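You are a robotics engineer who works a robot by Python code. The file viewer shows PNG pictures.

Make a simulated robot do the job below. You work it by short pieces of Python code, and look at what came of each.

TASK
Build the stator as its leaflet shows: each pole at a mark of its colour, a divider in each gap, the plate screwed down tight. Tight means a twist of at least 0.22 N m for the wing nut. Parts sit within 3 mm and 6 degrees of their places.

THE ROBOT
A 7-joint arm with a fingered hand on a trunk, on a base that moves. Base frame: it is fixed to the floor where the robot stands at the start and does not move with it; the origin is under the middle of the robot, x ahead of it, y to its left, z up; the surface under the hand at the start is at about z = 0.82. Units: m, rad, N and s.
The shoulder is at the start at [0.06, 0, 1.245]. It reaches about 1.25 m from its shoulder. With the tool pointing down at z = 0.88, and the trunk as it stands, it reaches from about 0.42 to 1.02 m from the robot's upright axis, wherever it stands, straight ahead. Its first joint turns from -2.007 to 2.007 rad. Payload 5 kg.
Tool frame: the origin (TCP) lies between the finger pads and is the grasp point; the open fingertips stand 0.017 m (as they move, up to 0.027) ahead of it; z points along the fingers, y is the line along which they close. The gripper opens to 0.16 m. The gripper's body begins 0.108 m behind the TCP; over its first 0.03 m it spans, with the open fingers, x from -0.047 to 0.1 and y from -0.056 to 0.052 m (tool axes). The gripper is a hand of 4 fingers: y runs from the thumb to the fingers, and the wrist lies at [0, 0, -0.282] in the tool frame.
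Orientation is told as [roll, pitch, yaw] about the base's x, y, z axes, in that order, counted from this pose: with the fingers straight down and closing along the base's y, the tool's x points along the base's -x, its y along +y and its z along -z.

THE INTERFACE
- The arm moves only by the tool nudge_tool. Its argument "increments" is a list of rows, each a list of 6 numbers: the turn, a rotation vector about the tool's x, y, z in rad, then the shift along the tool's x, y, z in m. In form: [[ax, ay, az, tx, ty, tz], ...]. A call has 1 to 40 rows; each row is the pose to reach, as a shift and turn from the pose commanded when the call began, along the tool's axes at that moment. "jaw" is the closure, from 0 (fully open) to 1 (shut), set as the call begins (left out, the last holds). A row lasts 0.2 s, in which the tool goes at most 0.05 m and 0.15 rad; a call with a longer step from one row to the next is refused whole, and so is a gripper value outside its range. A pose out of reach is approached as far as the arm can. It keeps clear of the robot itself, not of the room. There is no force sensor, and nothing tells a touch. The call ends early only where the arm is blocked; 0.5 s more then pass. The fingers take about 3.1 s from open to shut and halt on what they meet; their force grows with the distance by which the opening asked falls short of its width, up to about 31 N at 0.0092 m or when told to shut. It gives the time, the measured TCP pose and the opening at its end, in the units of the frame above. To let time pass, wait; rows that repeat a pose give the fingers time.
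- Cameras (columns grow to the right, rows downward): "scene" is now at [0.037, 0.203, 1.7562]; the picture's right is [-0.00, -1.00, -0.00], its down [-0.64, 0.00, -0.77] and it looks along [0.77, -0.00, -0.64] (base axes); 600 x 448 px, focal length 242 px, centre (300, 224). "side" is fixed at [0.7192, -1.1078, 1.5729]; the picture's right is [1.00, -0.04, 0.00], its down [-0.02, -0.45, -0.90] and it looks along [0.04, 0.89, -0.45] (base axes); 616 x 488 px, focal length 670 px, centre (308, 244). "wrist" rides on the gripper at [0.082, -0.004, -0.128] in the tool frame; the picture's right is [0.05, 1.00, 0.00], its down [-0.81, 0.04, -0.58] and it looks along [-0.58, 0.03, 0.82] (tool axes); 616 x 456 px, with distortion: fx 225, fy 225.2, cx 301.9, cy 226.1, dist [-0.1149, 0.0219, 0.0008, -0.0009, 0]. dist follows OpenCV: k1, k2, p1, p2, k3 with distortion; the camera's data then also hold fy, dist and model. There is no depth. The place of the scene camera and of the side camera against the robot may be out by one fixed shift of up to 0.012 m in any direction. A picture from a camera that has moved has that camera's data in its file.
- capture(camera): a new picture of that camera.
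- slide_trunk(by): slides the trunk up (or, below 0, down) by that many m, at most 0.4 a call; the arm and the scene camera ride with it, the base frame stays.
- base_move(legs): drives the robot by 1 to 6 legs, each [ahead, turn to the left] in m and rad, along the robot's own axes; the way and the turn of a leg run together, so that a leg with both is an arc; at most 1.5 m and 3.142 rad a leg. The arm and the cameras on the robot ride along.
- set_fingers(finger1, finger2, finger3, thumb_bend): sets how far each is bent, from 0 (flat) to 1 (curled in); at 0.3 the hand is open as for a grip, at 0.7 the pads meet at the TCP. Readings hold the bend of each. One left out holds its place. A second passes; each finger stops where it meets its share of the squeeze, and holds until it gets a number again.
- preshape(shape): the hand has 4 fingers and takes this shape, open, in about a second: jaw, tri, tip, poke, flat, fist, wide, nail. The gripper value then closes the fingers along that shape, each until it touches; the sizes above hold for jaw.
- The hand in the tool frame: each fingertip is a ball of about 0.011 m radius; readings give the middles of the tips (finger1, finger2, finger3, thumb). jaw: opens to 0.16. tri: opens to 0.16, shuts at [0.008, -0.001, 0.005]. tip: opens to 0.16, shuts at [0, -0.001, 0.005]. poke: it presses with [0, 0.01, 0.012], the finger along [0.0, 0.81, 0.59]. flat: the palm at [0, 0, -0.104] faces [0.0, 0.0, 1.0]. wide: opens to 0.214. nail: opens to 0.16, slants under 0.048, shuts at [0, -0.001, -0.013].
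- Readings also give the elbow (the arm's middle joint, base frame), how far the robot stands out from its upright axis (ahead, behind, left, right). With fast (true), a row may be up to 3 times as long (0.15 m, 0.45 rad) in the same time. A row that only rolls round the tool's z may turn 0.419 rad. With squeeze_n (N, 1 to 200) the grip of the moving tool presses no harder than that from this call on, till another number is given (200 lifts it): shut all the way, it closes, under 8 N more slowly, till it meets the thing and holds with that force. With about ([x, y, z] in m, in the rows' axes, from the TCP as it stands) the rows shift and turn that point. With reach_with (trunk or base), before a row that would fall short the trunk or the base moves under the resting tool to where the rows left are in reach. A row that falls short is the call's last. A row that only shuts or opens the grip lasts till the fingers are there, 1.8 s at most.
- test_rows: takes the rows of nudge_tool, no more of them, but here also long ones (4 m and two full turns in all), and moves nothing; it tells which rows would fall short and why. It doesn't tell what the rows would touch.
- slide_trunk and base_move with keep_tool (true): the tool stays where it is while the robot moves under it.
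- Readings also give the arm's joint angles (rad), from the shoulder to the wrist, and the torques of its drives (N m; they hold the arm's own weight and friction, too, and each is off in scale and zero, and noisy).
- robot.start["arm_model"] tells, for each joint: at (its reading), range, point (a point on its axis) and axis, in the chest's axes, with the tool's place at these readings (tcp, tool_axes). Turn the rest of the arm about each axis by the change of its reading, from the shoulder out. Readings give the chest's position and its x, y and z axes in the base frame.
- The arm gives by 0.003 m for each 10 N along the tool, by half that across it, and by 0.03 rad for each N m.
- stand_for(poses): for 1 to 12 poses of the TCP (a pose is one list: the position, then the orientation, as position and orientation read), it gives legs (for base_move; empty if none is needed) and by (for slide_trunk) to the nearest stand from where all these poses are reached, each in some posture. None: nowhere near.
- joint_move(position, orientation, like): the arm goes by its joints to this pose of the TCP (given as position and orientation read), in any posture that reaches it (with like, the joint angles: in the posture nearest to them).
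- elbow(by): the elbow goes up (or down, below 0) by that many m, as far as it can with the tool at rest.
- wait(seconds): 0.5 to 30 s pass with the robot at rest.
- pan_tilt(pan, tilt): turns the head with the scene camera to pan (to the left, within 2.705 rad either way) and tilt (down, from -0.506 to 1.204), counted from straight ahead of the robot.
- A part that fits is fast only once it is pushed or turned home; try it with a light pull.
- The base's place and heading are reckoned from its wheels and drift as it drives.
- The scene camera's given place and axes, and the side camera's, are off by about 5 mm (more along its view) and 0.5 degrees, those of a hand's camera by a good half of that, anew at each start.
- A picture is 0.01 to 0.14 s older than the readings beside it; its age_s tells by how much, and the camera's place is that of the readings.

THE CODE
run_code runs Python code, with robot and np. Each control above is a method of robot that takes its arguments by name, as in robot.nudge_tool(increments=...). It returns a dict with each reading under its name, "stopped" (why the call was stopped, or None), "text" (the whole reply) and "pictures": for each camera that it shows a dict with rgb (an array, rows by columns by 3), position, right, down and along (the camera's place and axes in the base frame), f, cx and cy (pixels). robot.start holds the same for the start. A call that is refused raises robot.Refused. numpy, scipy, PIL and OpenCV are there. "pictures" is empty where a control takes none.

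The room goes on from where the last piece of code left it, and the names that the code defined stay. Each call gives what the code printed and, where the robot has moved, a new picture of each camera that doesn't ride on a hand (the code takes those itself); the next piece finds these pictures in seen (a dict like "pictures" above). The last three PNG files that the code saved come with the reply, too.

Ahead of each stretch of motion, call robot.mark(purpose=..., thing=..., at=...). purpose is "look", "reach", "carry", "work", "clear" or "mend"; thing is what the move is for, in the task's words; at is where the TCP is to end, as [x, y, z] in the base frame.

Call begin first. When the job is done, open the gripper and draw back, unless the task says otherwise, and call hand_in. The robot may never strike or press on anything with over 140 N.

Request:
begin()

```text
The code runs in /workdir/runs/start0.
time_s: 0.0
position: [0.5722, -0.349, 1.1784]
orientation: [0.0, 0.0, 0.0]
opening: 0.1602
shape: jaw
bend: [0.3, 0.3, 0.3, 0.3]
fingertips: [[0.0299, 0.0894, 0.0069], [-0.0006, 0.0898, 0.007], [-0.0306, 0.0902, 0.0065], [-0.0005, -0.0913, 0.0038]]
joint angles: [0.841, 0.386, 0.304, 1.824, -0.138, 0.951, -2.049]
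joint torques: [-1.47, -31.54, -0.1, -11.21, 0.39, -0.27, 0.35]
elbow: [0.2218, -0.1589, 1.6912]
trunk travel left (down, up): [-0.6, 0.39]
robot x, y, heading: [-0.0021, 0.002, -0.002]
stands out: [0.639, 0.31, 0.35, 0.457]
chest position: [-0.0005, -0.0007, 1.2463]
chest axes: [[1.0, 0.0, -0.0001], [0.0, 1.0, 0.0001], [0.0001, -0.0001, 1.0]]
head pan, tilt: [-0.002, 0.7]
at 0 s; pictures: scene, side
```

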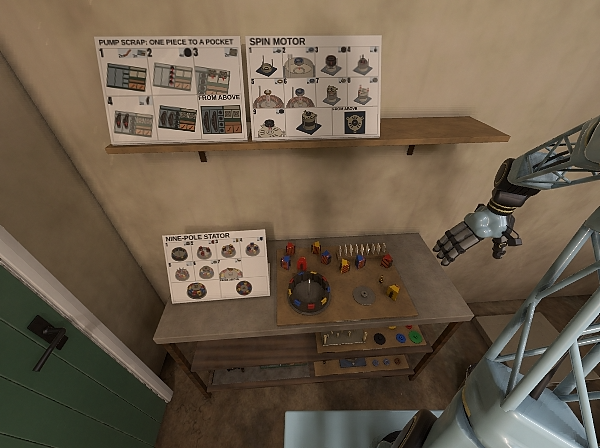

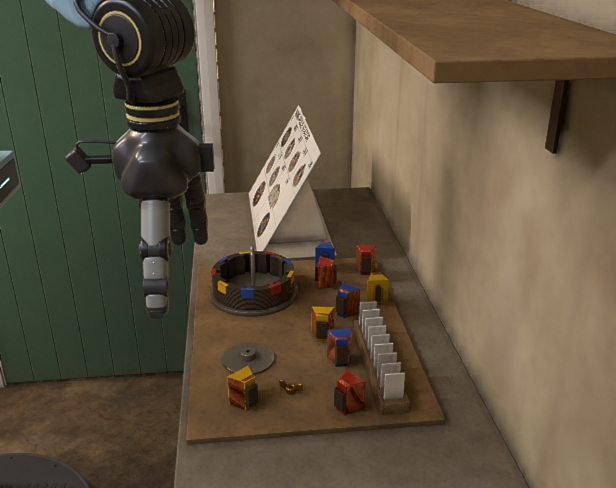

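```python
import numpy as np, cv2
from PIL import Image
print(robot.start.keys())
print(robot.start['text'])
print(robot.start['arm_model'])
for k,v in robot.start['pictures'].items():
    print(k,{a:b for a,b in v.items() if a!='rgb'})
def crop(img,x0,y0,x1,y1,s,name):
    c=cv2.resize(img[y0:y1,x0:x1],None,fx=s,fy=s,interpolation=cv2.INTER_CUBIC)
    Image.fromarray(c).save(name)
sc=robot.start['pictures']['scene']['rgb']; sd=robot.start['pictures']['side']['rgb']
crop(sc,155,220,285,315,8,'a.png')
crop(sc,265,225,435,335,7,'b.png')
crop(sd,180,230,460,450,4,'c.png')
```

```text
dict_keys(['stopped', 'text', 'time_s', 'position', 'orientation', 'opening', 'shape', 'bend', 'fingertips', 'joint angles', 'joint torques', 'elbow', 'trunk travel left (down, up)', 'robot x, y, heading', 'stands out', 'chest position', 'chest axes', 'head pan, tilt', 'pictures', 'arm_model'])
time_s: 0.0
position: [0.5722, -0.349, 1.1784]
orientation: [0.0, 0.0, 0.0]
opening: 0.1602
shape: jaw
bend: [0.3, 0.3, 0.3, 0.3]
fingertips: [[0.0299, 0.0894, 0.0069], [-0.0006, 0.0898, 0.007], [-0.0306, 0.0902, 0.0065], [-0.0005, -0.0913, 0.0038]]
joint angles: [0.841, 0.386, 0.304, 1.824, -0.138, 0.951, -2.049]
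joint torques: [-1.47, -31.54, -0.1, -11.21, 0.39, -0.27, 0.35]
elbow: [0.2218, -0.1589, 1.6912]
trunk travel left (down, up): [-0.6, 0.39]
robot x, y, heading: [-0.0021, 0.002, -0.002]
stands out: [0.639, 0.31, 0.35, 0.457]
chest position: [-0.0005, -0.0007, 1.2463]
chest axes: [[1.0, 0.0, -0.0001], [0.0, 1.0, 0.0001], [0.0001, -0.0001, 1.0]]
head pan, tilt: [-0.002, 0.7]
{'at': [0.8409, 0.38642, 0.30404, 1.82457, -0.13771, 0.95103, -2.04867], 'range': [[-1.95477, 1.95477], [-0.31416, 2.70526], [-2.56563, 2.56563], [0.03491, 2.56563], [-2.86234, 2.86234], [-2.00713, 2.00713], [-3.00197, 3.00197]], 'point': [[0.0599, 0.0001, -0.0999], [0.0599, 0.0001, 0.0001], [0.0976, -0.042, 0.1388], [0.2204, -0.1599, 0.4469], [0.3464, -0.2318, 0.3962], [0.573, -0.349, 0.2142], [0.5731, -0.3489, 0.1442]], 'axis': [[0.0001, -0.0001, -1.0], [0.7453, 0.6667, 0.0], [0.2512, -0.2808, 0.9263], [0.5262, 0.8428, 0.1128], [0.7233, -0.3739, -0.5806], [0.4599, 0.888, 0.001], [0.0008, 0.0007, -1.0]], 'slides': [False, False, False, False, False, False, False], 'tcp': [0.5733, -0.3488, -0.0675], 'tool_axes': [[-1.0, -0.0001, -0.0008], [-0.0001, 1.0, 0.0007], [0.0008, 0.0007, -1.0]]}
scene {'position': array([0.037 , 0.203 , 1.7562]), 'right': array([-1.3e-03, -1.0e+00, -1.0e-04]), 'down': array([-0.6435,  0.0009, -0.7654]), 'along': array([ 0.7654, -0.001 , -0.6435]), 'f': 241.7, 'cx': 300.0, 'cy': 224.0, 'age_s': 0.045}
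wrist {'position': array([ 0.4914, -0.3541,  1.3048]), 'right': array([-5.090e-02,  9.987e-01,  3.000e-04]), 'down': array([0.8149, 0.0413, 0.5781]), 'along': array([ 0.5774,  0.0297, -0.816 ]), 'f': 225.0, 'cx': 301.9, 'cy': 226.1, 'fy': 225.2, 'dist': array([-0.1149,  0.0219,  0.0008, -0.0009,  0.    ]), 'model': 'radial', 'age_s': 0.029}
side {'position': array([ 0.7192, -1.1078,  1.5729]), 'right': array([ 0.9991, -0.0422,  0.    ]), 'down': array([-0.0188, -0.4457, -0.895 ]), 'along': array([ 0.0378,  0.8942, -0.4461]), 'f': 670.4, 'cx': 308.0, 'cy': 244.0, 'age_s': 0.078}
at 0 s; pictures: a.png, b.png, c.png
```

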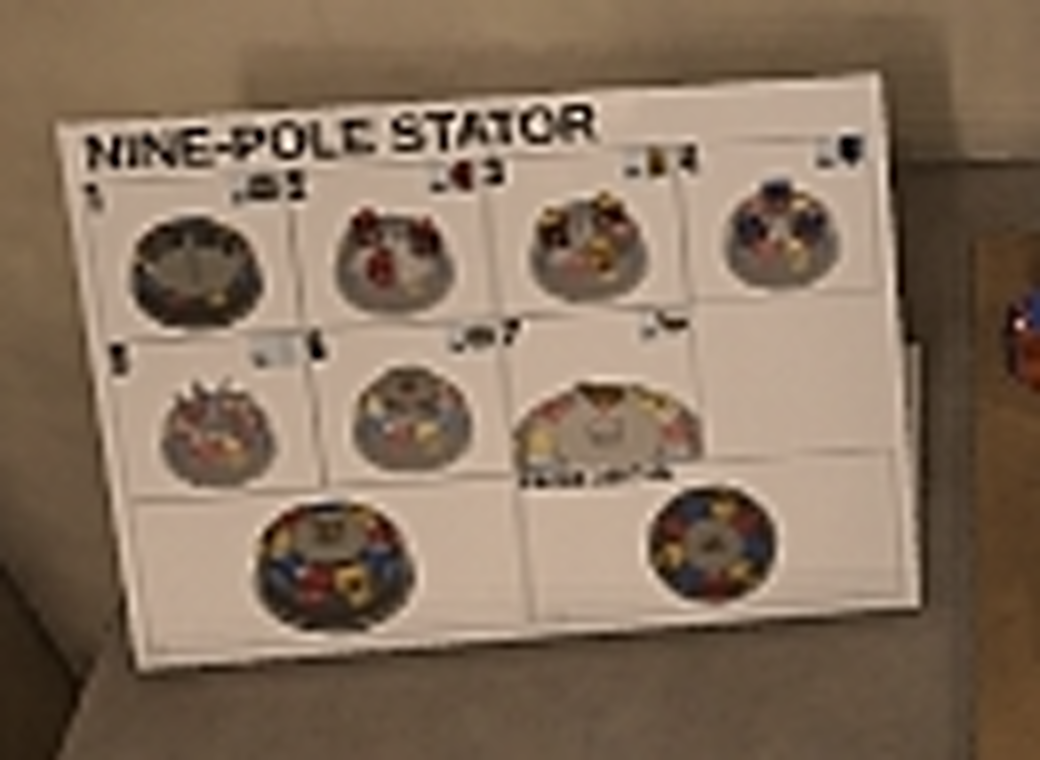

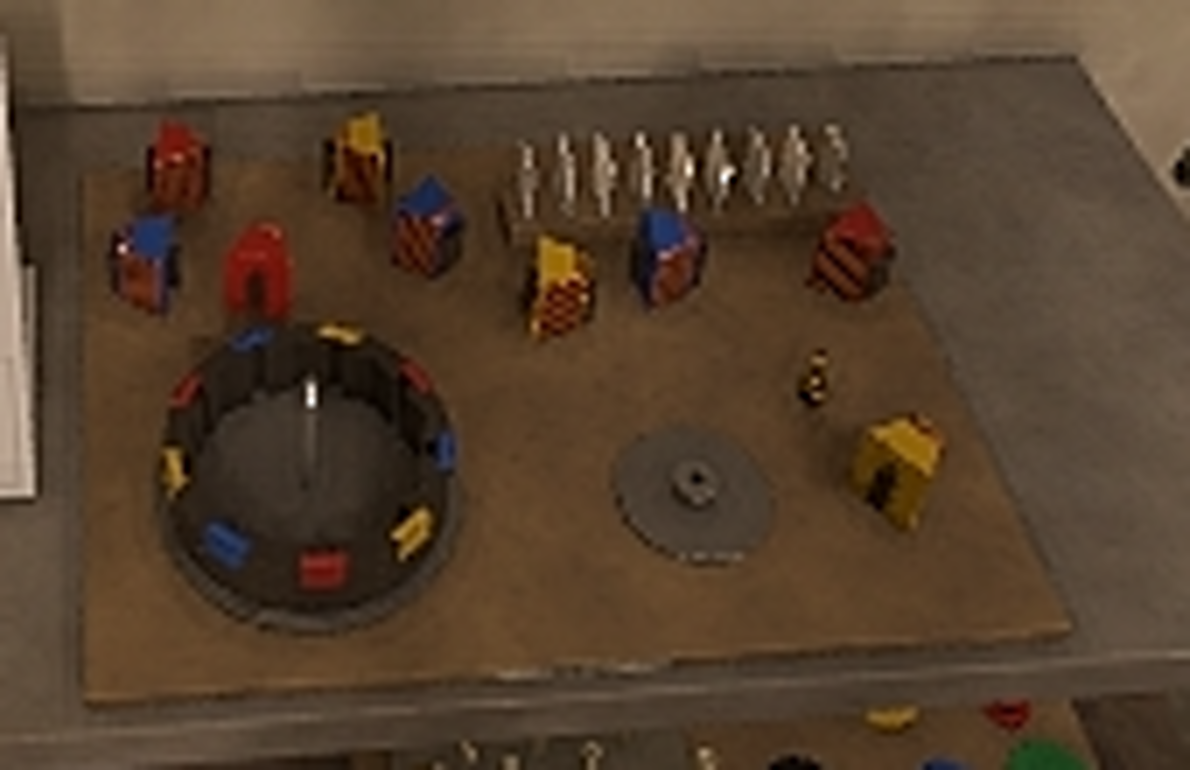

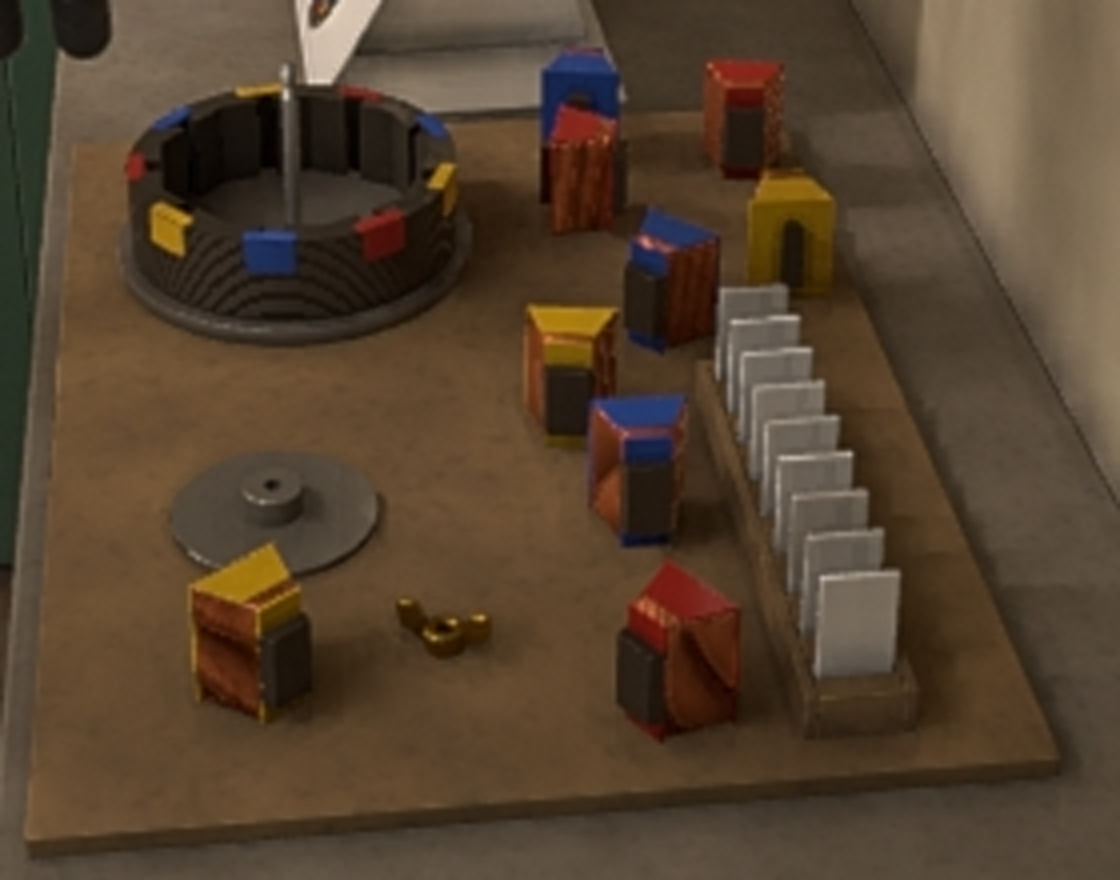

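```python
w=robot.start['pictures']['wrist']['rgb']
crop(w,0,0,616,456,2,'a.png')
def ray(cam,u,v):
    if 'dist' in cam:
        K=np.array([[cam['f'],0,cam['cx']],[0,cam['fy'],cam['cy']],[0,0,1]])
        p=cv2.undistortPointsIter(np.array([[[u,v]]],float),K,np.array(cam['dist']),None,None,(3,100,1e-10))[0,0]
    else:
        p=[(u-cam['cx'])/cam['f'],(v-cam['cy'])/cam['f']]
    d=np.array(cam['along'])+p[0]*np.array(cam['right'])+p[1]*np.array(cam['down'])
    return np.array(cam['position']),d/np.linalg.norm(d)
def onz(cam,u,v,z):
    o,d=ray(cam,u,v); return o+d*(z-o[2])/d[2]
def tri(obs):
    A=np.zeros((3,3));b=np.zeros(3)
    for cam,u,v in obs:
        o,d=ray(cam,u,v);M=np.eye(3)-np.outer(d,d);A+=M;b+=M@o
    p=np.linalg.solve(A,b)
    return p,[round(float(np.linalg.norm(np.cross(p-ray(c,u,v)[0],ray(c,u,v)[1]))),4) for c,u,v in obs]
def proj(cam,P):
    P=np.atleast_2d(P)-np.array(cam['position'])
    x=P@np.array(cam['right']);y=P@np.array(cam['down']);z=P@np.array(cam['along'])
    x=x/z;y=y/z
    if 'dist' in cam:
        k1,k2,p1,p2,k3=cam['dist'];r2=x*x+y*y
        g=1+k1*r2+k2*r2**2+k3*r2**3
        x,y=x*g+2*p1*x*y+p2*(r2+2*x*x),y*g+p1*(r2+2*y*y)+2*p2*x*y
        return np.c_[cam['f']*x+cam['cx'],cam['fy']*y+cam['cy']]
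    return np.c_[cam['f']*x+cam['cx'],cam['f']*y+cam['cy']]
S0=robot.start['pictures']['scene'];D0=robot.start['pictures']['side'];W0=robot.start['pictures']['wrist']
def sp(x,y): return (S0,265+(x+.5)/7-.5,225+(y+.5)/7-.5)
def dp(x,y): return (D0,180+(x+.5)/4-.5,230+(y+.5)/4-.5)
for n,a,b in [('studtop',(311,383),(288,68)),('platehole',(694,479),(271,485)),('boardNR',(1070,630),(28,845)),('boardNL',(85,700),(75,148)),('nut',(815,385),(443,633)),('redmark',(323,565),(135,163))]:
    print(n,tri([sp(*a),dp(*b)]))
```

```text
studtop (array([0.65472428, 0.16440667, 0.93567865]), [0.0016, 0.0016])
platehole (array([ 0.65177305, -0.07807527,  0.841203  ]), [0.0021, 0.0021])
boardNR (array([ 0.56257412, -0.28728916,  0.81945263]), [0.0016, 0.0016])
boardNL (array([0.52041915, 0.29568938, 0.81929904]), [0.0013, 0.0013])
nut (array([ 0.7300664 , -0.17644633,  0.83160463]), [0.0026, 0.0026])
redmark (array([0.56986286, 0.15933486, 0.88183718]), [0.0001, 0.0001])
at 0 s; pictures: a.png
```

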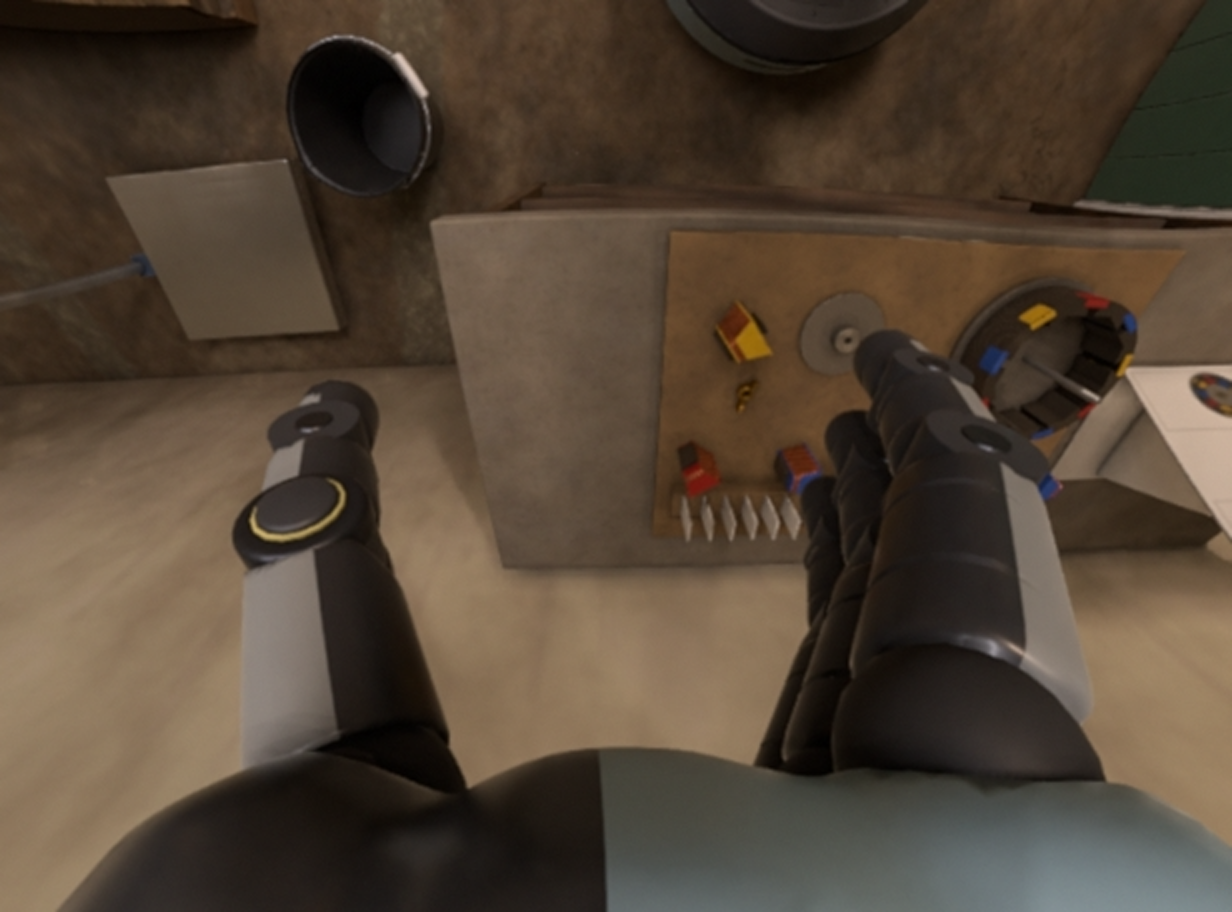

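```python
import time
np.set_printoptions(precision=4,suppress=True,linewidth=150)
for n,a,b in [('TL',(162,235),(299,106)),('TR',(265,229),(320,152)),('BR',(270,296),(258,250)),('BL',(172,303),(248,205))]:
    print(n,tri([(S0,*a),(D0,*b)]))
print('shelf',tri([(S0,510,134),(D0,434,63)]))
tops={'R1':((178,140),(745,72)),'B1':((150,236),(581,58)),'R2':((258,243),(583,125)),'Y1':((362,132),(792,185)),'B2':((430,197),(672,228)),'Y2':((560,260),(571,320)),'B3':((665,228),(642,412)),'R3':((860,228),(682,593)),'Y3':((905,440),(250,580))}
for n,(a,b) in tops.items(): print(n,tri([sp(*a),dp(*b)]))
print('div9',tri([sp(835,128),dp(899,572)]),'div1',tri([sp(527,143),dp(787,286)]))
crop(sd,200,235,310,325,10,'a.png')
crop(sd,300,235,410,345,10,'b.png')
crop(sd,210,320,420,425,6,'c.png')
```

```text
TL (array([0.7742, 0.7737, 1.0751]), [0.0019, 0.0019])
TR (array([0.8085, 0.3505, 1.0794]), [0.0005, 0.0005])
BR (array([0.6535, 0.3367, 0.8332]), [0.0077, 0.0077])
BL (array([0.6268, 0.7696, 0.7829]), [0.014, 0.014])
shelf (array([ 0.8581, -0.5112,  1.457 ]), [0.0056, 0.0056])
R1 (array([0.91  , 0.2524, 0.8836]), [0.0015, 0.0015])
B1 (array([0.8167, 0.2688, 0.8855]), [0.0007, 0.0007])
R2 (array([0.8133, 0.1949, 0.8815]), [0.001, 0.001])
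Y1 (array([0.9184, 0.1183, 0.884 ]), [0.001, 0.001])
B2 (array([0.8513, 0.0741, 0.8856]), [0.0017, 0.0017])
Y2 (array([ 0.7947, -0.0091,  0.8841]), [0.0017, 0.0017])
B3 (array([ 0.8232, -0.0859,  0.8829]), [0.0027, 0.0027])
R3 (array([ 0.8266, -0.2204,  0.8823]), [0.0004, 0.0004])
Y3 (array([ 0.6505, -0.2006,  0.8816]), [0.0034, 0.0034])
div9 (array([ 0.9149, -0.2242,  0.8926]), [0.0001, 0.0001]) div1 (array([0.8991, 0.0014, 0.8929]), [0.0002, 0.0002])
at 0 s; pictures: a.png, b.png, c.png
```

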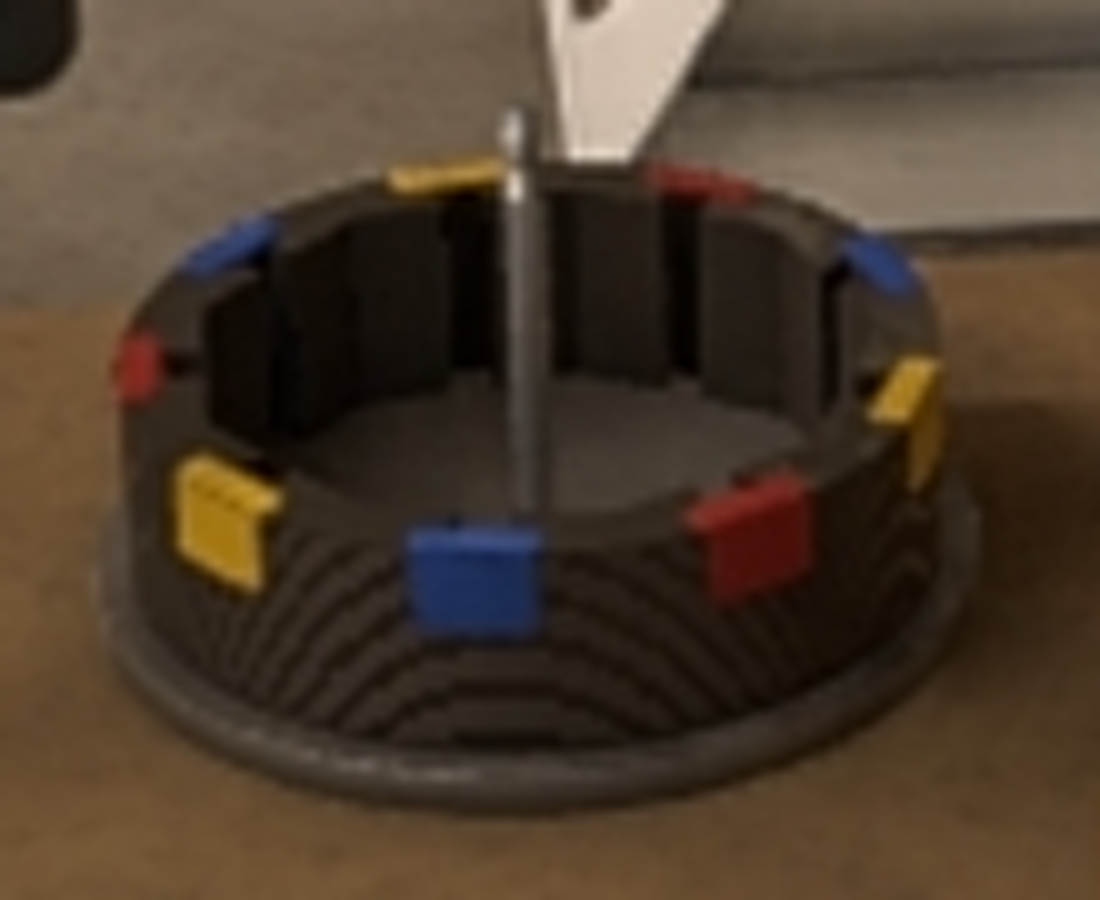

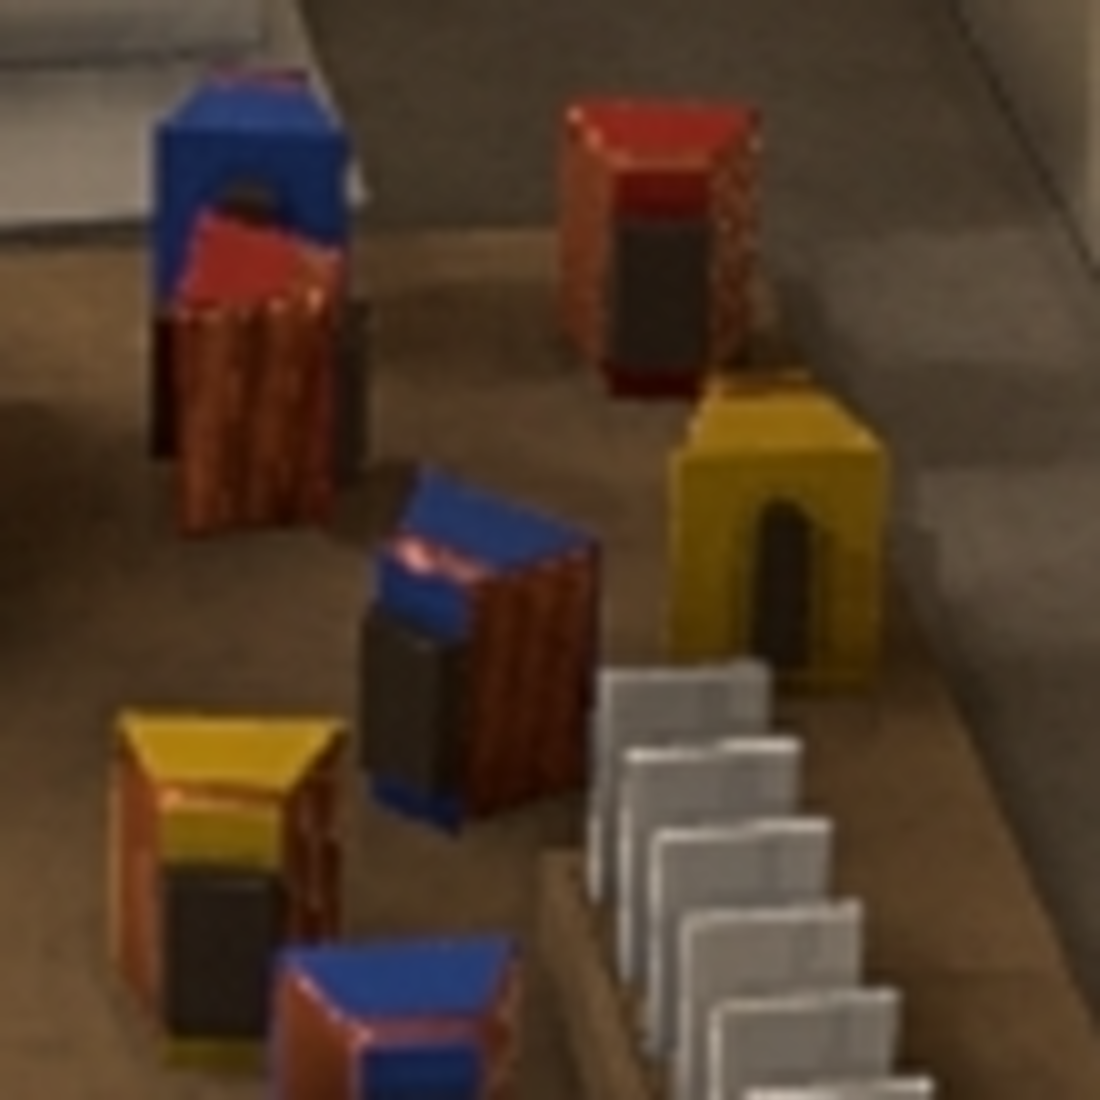

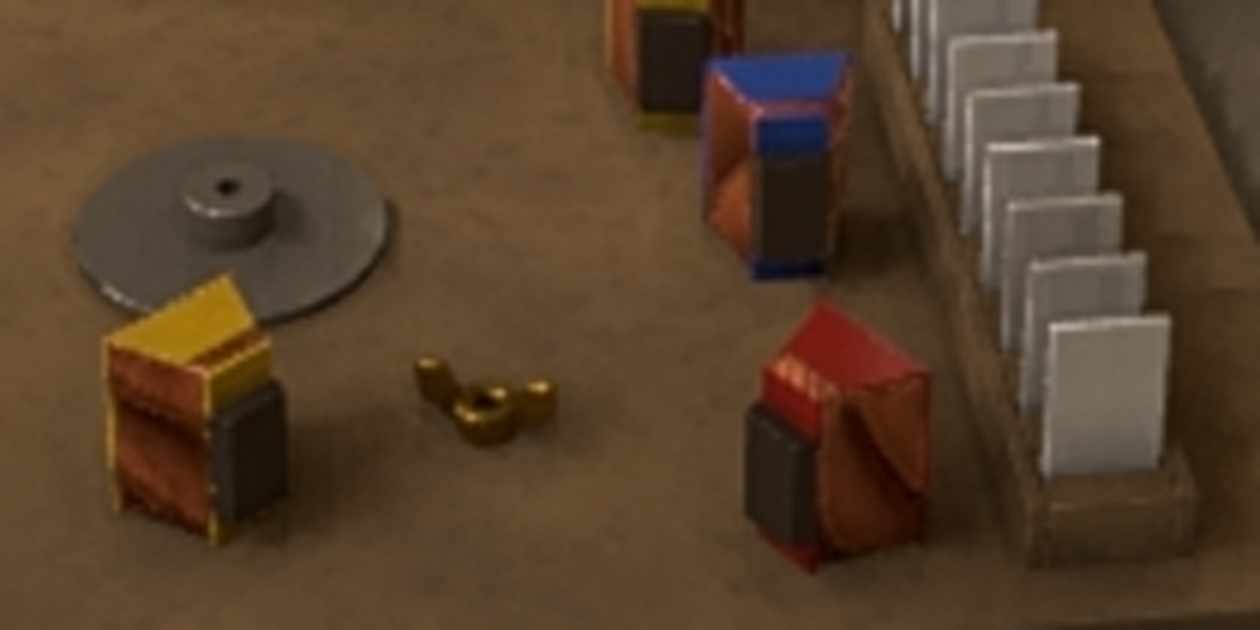

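```python
from scipy.spatial.transform import Rotation as Rot, Slerp
print('table back', onz(S0,419,233,0.815),onz(S0,275,240,0.815),onz(D0,371,188,0.815),onz(D0,527,487,0.815))
print('table front', onz(S0,473,314,0.815),onz(S0,154,338,0.815))
print('shelf', tri([(S0,510,135),(D0,434,63)]), onz(D0,434,82,1.43), 'bracket',tri([(S0,409,155),(D0,553,152)]))
R0=np.diag([-1.,1,-1])
def Rof(o): return Rot.from_euler('xyz',o).as_matrix()@R0
def Ryaw(y,pitch=0,roll=0): return Rof([roll,pitch,y])
class St: pass
st=St(); st.p=np.array(robot.start['position'],float); st.R=Rof(robot.start['orientation']); st.last=robot.start; st.log=[]
def rows_of(poses):
    rows=[];prev=np.zeros(3)
    for p,R in poses:
        rv=Rot.from_matrix(st.R.T@R).as_rotvec()
        n=np.linalg.norm(rv)
        if n>1e-6:
            c=[rv*(1+2*np.pi*k/n) for k in (-2,-1,0,1,2)]
            rv=min(c,key=lambda a:np.linalg.norm(a-prev))
        prev=rv
        rows.append([float(a) for a in list(rv)+list(st.R.T@(np.array(p)-st.p))])
    return rows
def plan(wps,v=0.04,w=0.135,blend=0.03,acc=0.5,vend=None):
    """wps: list of (p,R); smooth path from commanded pose; returns poses per row"""
    P=[st.p]+[np.array(a[0],float) for a in wps]; Rs=[st.R]+[a[1] for a in wps]
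    vs=[a[2] if len(a)>2 else v for a in wps]
    pts=[];qs=[];lim=[]
    for i in range(len(P)-1):
        rv=Rot.from_matrix(Rs[i].T@Rs[i+1]).as_rotvec()
        L=max(np.linalg.norm(P[i+1]-P[i]),np.linalg.norm(rv)*0.1,1e-4); n=max(2,int(L/0.0005))
        for t in np.arange(n)/n:
            pts.append(P[i]+(P[i+1]-P[i])*t); qs.append((i,t)); lim.append(vs[i])
    pts.append(P[-1]);qs.append((len(P)-2,1.0));lim.append(vs[-1])
    pts=np.array(pts);N=len(pts)
    rvs=[Rot.from_matrix(Rs[i].T@Rs[i+1]).as_rotvec() for i in range(len(P)-1)]
    Q=Rot.from_matrix(np.array([Rs[i] for i,t in qs]))*Rot.from_rotvec(np.array([rvs[i]*t for i,t in qs]))
    q=Q.as_quat()
    for i in range(1,N):
        if q[i]@q[i-1]<0:q[i]*=-1
    X=np.c_[pts,q];k=int(blend/0.0005/2)
    if k>0:
        C=np.vstack([np.zeros(7),np.cumsum(X,0)]);Y=X.copy()
        for i in range(N):
            h=min(k,i,N-1-i);Y[i]=(C[i+h+1]-C[i-h])/(2*h+1)
        X=Y
    pts=X[:,:3];Q=Rot.from_quat(X[:,3:])
    ds=np.linalg.norm(np.diff(pts,axis=0),axis=1);da=(Q[:-1].inv()*Q[1:]).magnitude()
    u=np.maximum(np.maximum(ds/0.045,da/w),1e-9)   # rows at full speed
    vmax=np.minimum(1,u/np.maximum(ds/np.array(lim[:-1]),1e-12))
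    sp_=np.r_[vmax,vmax[-1]];sp_[0]=0.0;sp_[-1]=0.0
    for i in range(1,N): sp_[i]=min(sp_[i],np.sqrt(sp_[i-1]**2+2*acc*u[i-1]))
    for i in range(N-2,-1,-1): sp_[i]=min(sp_[i],np.sqrt(sp_[i+1]**2+2*acc*u[i]))
    T=np.r_[0,np.cumsum(2*u/np.maximum(sp_[:-1]+sp_[1:],1e-6))]
    n=max(1,int(np.ceil(T[-1])));ts=np.arange(1,n+1)/n*T[-1]
    sl=Slerp(T,Q);ts[-1]=T[-1]
    return [(np.array([np.interp(t,T,pts[:,j]) for j in range(3)]),sl(t).as_matrix()) for t in ts]
def brief(r):
    R=Rof(r['orientation']);e=Rot.from_matrix(R@st.R.T).as_rotvec()
    print('t',r['time_s'],'pos',r['position'],'ori',r['orientation'],'err mm',np.round((np.array(r['position'])-st.p)*1e3,1),'rot',np.round(e,4),'open',r['opening'],'stopped',r['stopped'])
    print('  q',r['joint angles'],'tau',r['joint torques']);print('  tips',r['fingertips'],'bend',r['bend'])
def run(poses,quiet=False,**kw):
    r=None
    for i in range(0,len(poses),40):
        ch=poses[i:i+40]
        r=robot.nudge_tool(increments=rows_of(ch),**kw)
        st.p,st.R=np.array(ch[-1][0]),ch[-1][1];st.last=r
        st.log.append((st.p.copy(),st.R.copy(),{k:v for k,v in r.items() if k!='pictures'}))
        if r['stopped']: print('STOPPED',r['text']);break
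    if not quiet: brief(r)
    return r
def test(poses):
    step=max(1,int(np.ceil(len(poses)/39)));pp=poses[::-1][::step][::-1]
    r=robot.test_rows(increments=rows_of(pp));print(len(poses),r['text']);return r
shots={}
def shot(name,cam='wrist'):
    r=robot.capture(camera=cam);c=dict(r['pictures'][cam]);c['r']={k:v for k,v in r.items() if k!='pictures'};c['cmd']=(st.p.copy(),st.R.copy());shots[name]=c;return c
def show(c,name='a.png',box=None,s=2):
    h,w_=c['rgb'].shape[:2]
    crop(c['rgb'],*(box or (0,0,w_,h)),s,name)
pl=plan([([0.66,-0.10,1.03],Ryaw(0)),([0.67,0.16,1.02],Ryaw(0))],blend=0.15)
test(pl)
```

```text
table back [ 1.0745 -0.4879  0.815 ] [1.0172 0.342  0.815 ] [0.9912 0.7851 0.815 ] [ 1.0707 -0.4007  0.815 ]
table front [ 0.569  -0.5232  0.815 ] [0.4705 0.7685 0.815 ]
shelf (array([ 0.8573, -0.5118,  1.4556]), [0.004, 0.004]) [ 0.8623 -0.4898  1.43  ] bracket (array([ 1.0719, -0.2905,  1.2921]), [0.0003, 0.0003])
16 every row is in reach
fingertips at the last pose, as now bent (base frame): [[0.641, 0.25, 1.013], [0.671, 0.25, 1.013], [0.701, 0.25, 1.013], [0.671, 0.068, 1.015]]
at 0 s; pictures: scene, side
```

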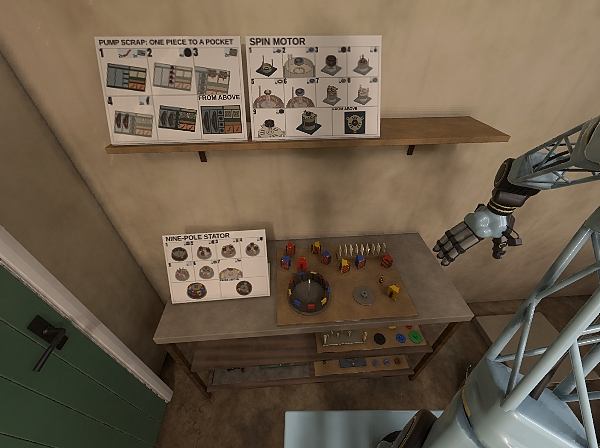

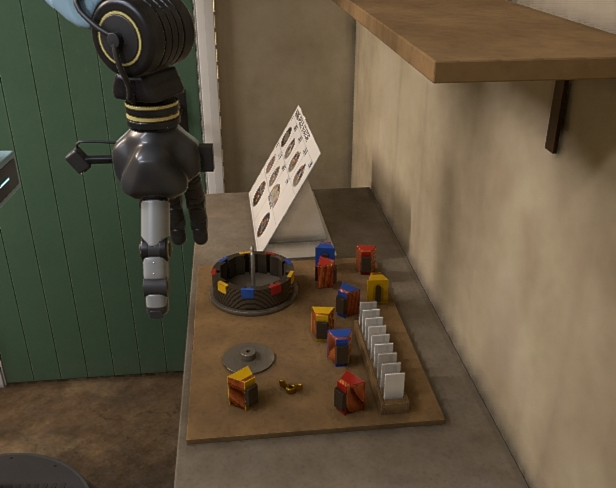

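```python
robot.mark(purpose='look',thing='stator parts and leaflet',at=[0.70,0.165,0.975])
r=robot.preshape(shape='tip');brief(r)
r=run(plan([([0.72,-0.13,0.98],Ryaw(0))]))
c=shot('p1');show(c,'a.png')
r=run(plan([([0.70,0.165,0.975],Ryaw(0))]))
c=shot('p2');show(c,'b.png')
```

```text
t 0.9 pos [0.5722, -0.349, 1.1784] ori [0.001, 0.0, 0.0] err mm [0. 0. 0.] rot [0.001 0.    0.   ] open 0.1602 stopped None
  q [0.841, 0.386, 0.304, 1.824, -0.138, 0.951, -2.049] tau [-2.17, -31.3, 0.37, -11.37, 0.32, -0.24, 0.36]
  tips [[0.0306, 0.1224, -0.0121], [-0.0006, 0.0898, 0.007], [-0.0304, 0.1216, -0.0118], [0.0002, -0.093, 0.0041]] bend [0.03, 0.3, 0.03, 0.25]
t 3.5 pos [0.7231, -0.1281, 0.9796] ori [0.0, 0.002, -0.002] err mm [ 3.1  1.9 -0.4] rot [ 0.     0.002 -0.002] open 0.1602 stopped None
  q [0.382, 0.723, 0.258, 1.768, -0.269, 0.686, -1.546] tau [-1.43, -41.83, 2.21, -7.77, 0.45, -0.38, 0.33]
  tips [[0.0301, 0.1242, -0.0141], [0.0, 0.0897, 0.0059], [-0.0297, 0.1251, -0.016], [0.0002, -0.093, 0.0041]] bend [0.02, 0.3, 0.02, 0.3]
t 6.0 pos [0.7017, 0.1631, 0.9747] ori [0.0, 0.0, 0.0] err mm [ 1.7 -1.9 -0.3] rot [0. 0. 0.] open 0.1602 stopped None
  q [-0.061, 0.709, 0.251, 1.81, -0.271, 0.654, -1.1] tau [-0.11, -39.01, 1.32, -9.05, 0.43, -0.53, 0.27]
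  tips [[0.0301, 0.1242, -0.0141], [0.0, 0.0897, 0.0059], [-0.0297, 0.1251, -0.016], [0.0002, -0.093, 0.0041]] bend [0.02, 0.3, 0.02, 0.3]
at 6 s; pictures: scene, side, a.png, b.png
```

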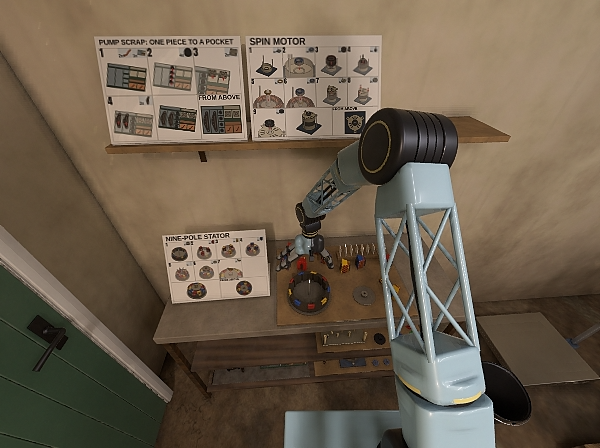

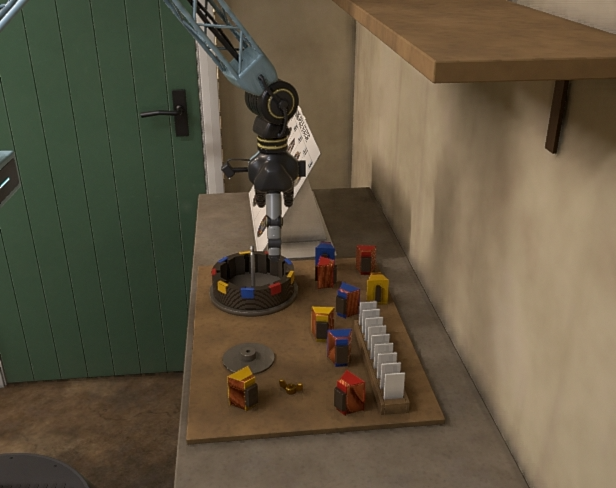

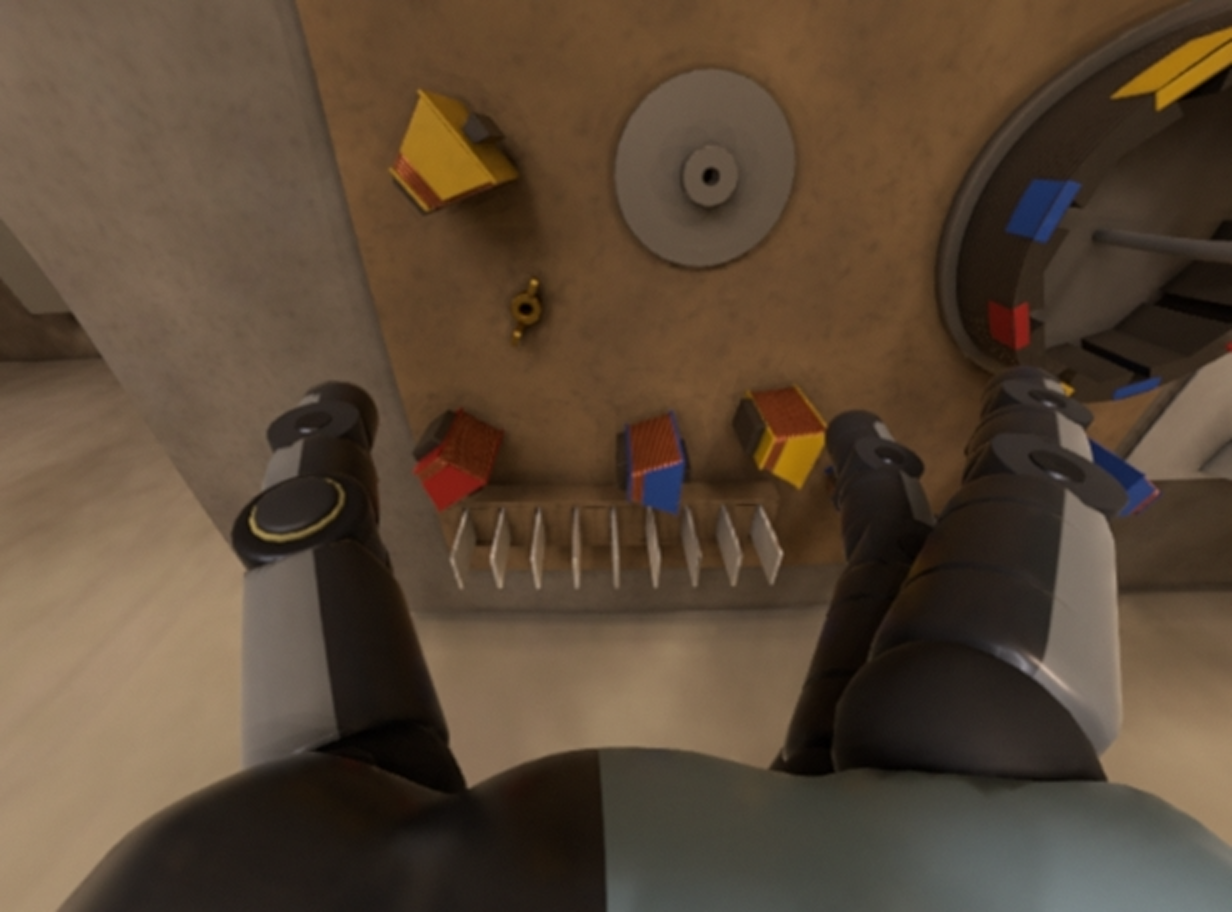

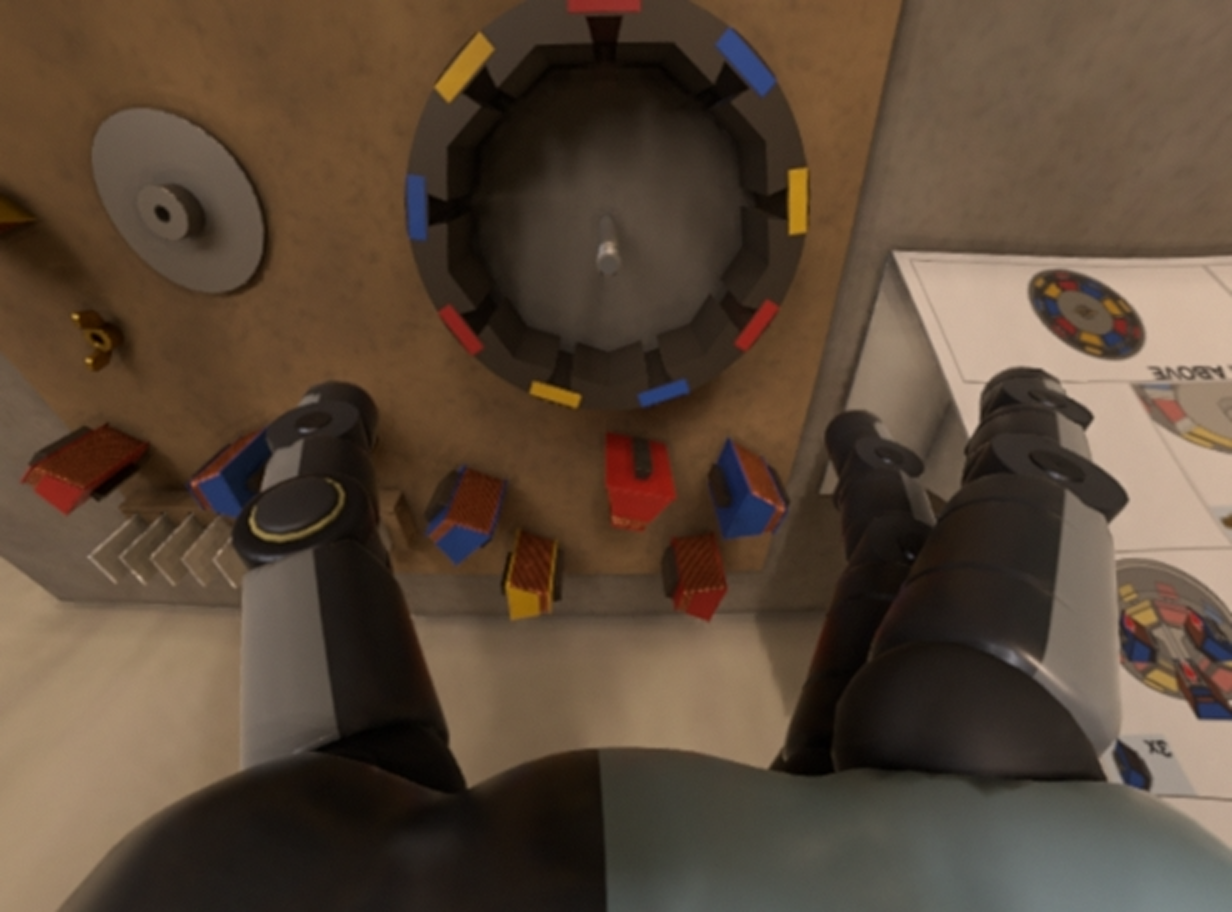

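```python
for k in ('p1','p2'): print(shots[k]['r'].get('position'),shots[k]['r'].get('orientation'),shots[k]['position'],shots[k]['age_s'])
print(shots['p2']['r']['text'])
c=shot('p2b');print(c['r'].get('position'),c['position'])
robot.mark(purpose='look',thing='leaflet',at=[0.655,0.53,1.09])
pl=plan([([0.635,0.25,1.05],Ryaw(0.02,-0.25)),([0.655,0.53,1.09],Ryaw(0.08,-0.68))],blend=0.1)
t=test(pl)
if 'every row is in reach' in t['text']:
    r=run(pl)
    c=shot('leaf');Image.fromarray(cv2.resize(c['rgb'][::-1,::-1],None,fx=2.5,fy=2.5,interpolation=cv2.INTER_CUBIC)).save('a.png')
```

```text
None None [ 0.6413 -0.1323  1.1071] 0.045
None None [0.6196 0.1618 1.1022] 0.05
taken
None [0.6196 0.1618 1.1022]
12 every row is in reach
fingertips at the last pose, as now bent (base frame): [[0.613, 0.652, 1.083], [0.653, 0.62, 1.085], [0.66, 0.656, 1.12], [0.666, 0.438, 1.087]]
t 9.5 pos [0.6545, 0.5292, 1.0897] ori [0.008, -0.684, 0.072] err mm [-0.5 -0.8 -0.3] rot [ 0.0065 -0.0035 -0.003 ] open 0.1602 stopped None
  q [-1.08, 0.635, -0.253, 1.798, -0.979, 0.407, 0.122] tau [-1.48, -39.02, -6.57, -10.59, -0.21, -0.23, 0.38]
  tips [[0.0301, 0.1242, -0.0141], [0.0, 0.0897, 0.0059], [-0.0297, 0.1251, -0.016], [0.0002, -0.093, 0.0041]] bend [0.02, 0.3, 0.02, 0.3]
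at 9 s; pictures: scene, side, a.png
```

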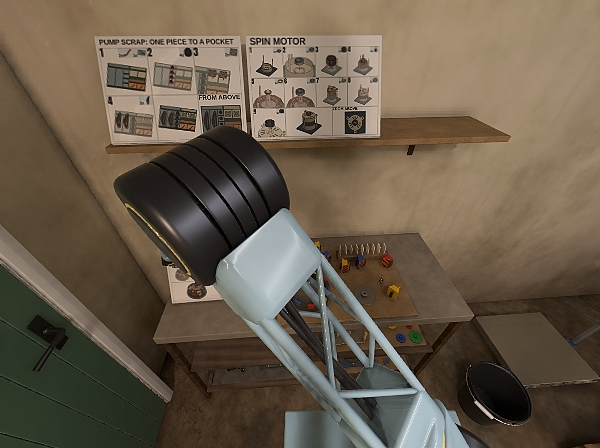

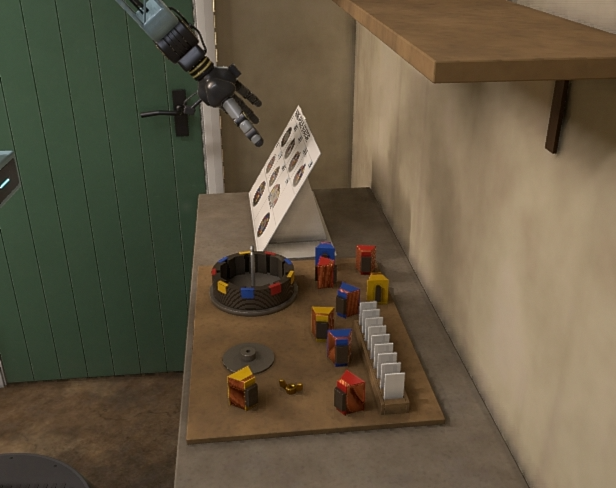

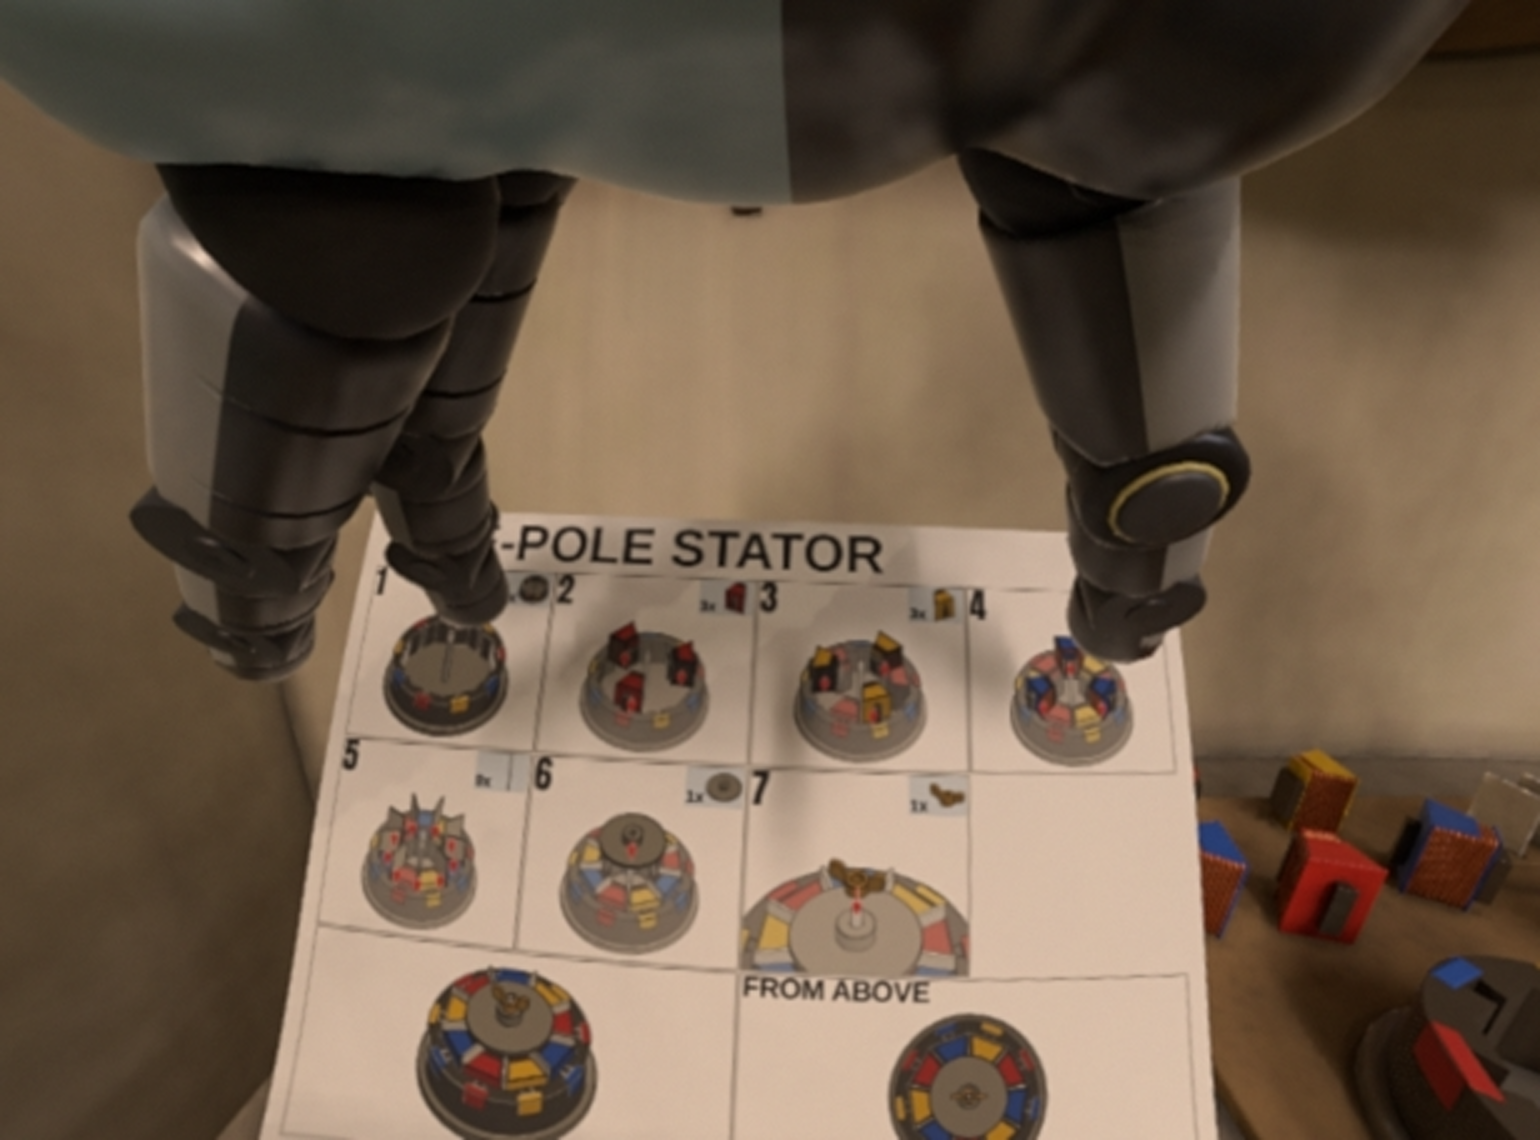

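```python
def avgshot(name,n=6,cam='wrist'):
    cs=[robot.capture(camera=cam)['pictures'][cam] for i in range(n)]
    c=dict(cs[-1]);c['rgb']=np.mean([a['rgb'] for a in cs],0).round().astype(np.uint8);c['cmd']=(st.p.copy(),st.R.copy());c['r']={k:v for k,v in st.last.items() if k!='pictures'};shots[name]=c;return c
c=avgshot('leaf')
im=np.ascontiguousarray(c['rgb'][::-1,::-1])
crop(im,130,295,400,456,5,'a.png')
def gam(im,g=0.6): return (255*(im/255.)**g).astype(np.uint8)
crop(gam(shots['p2']['rgb']),190,0,420,215,5,'b.png')
crop(gam(shots['p1']['rgb']),180,25,420,180,6,'c.png')
print(robot.wait.__doc__)
```

```text
None
at 9 s; pictures: a.png, b.png, c.png
```

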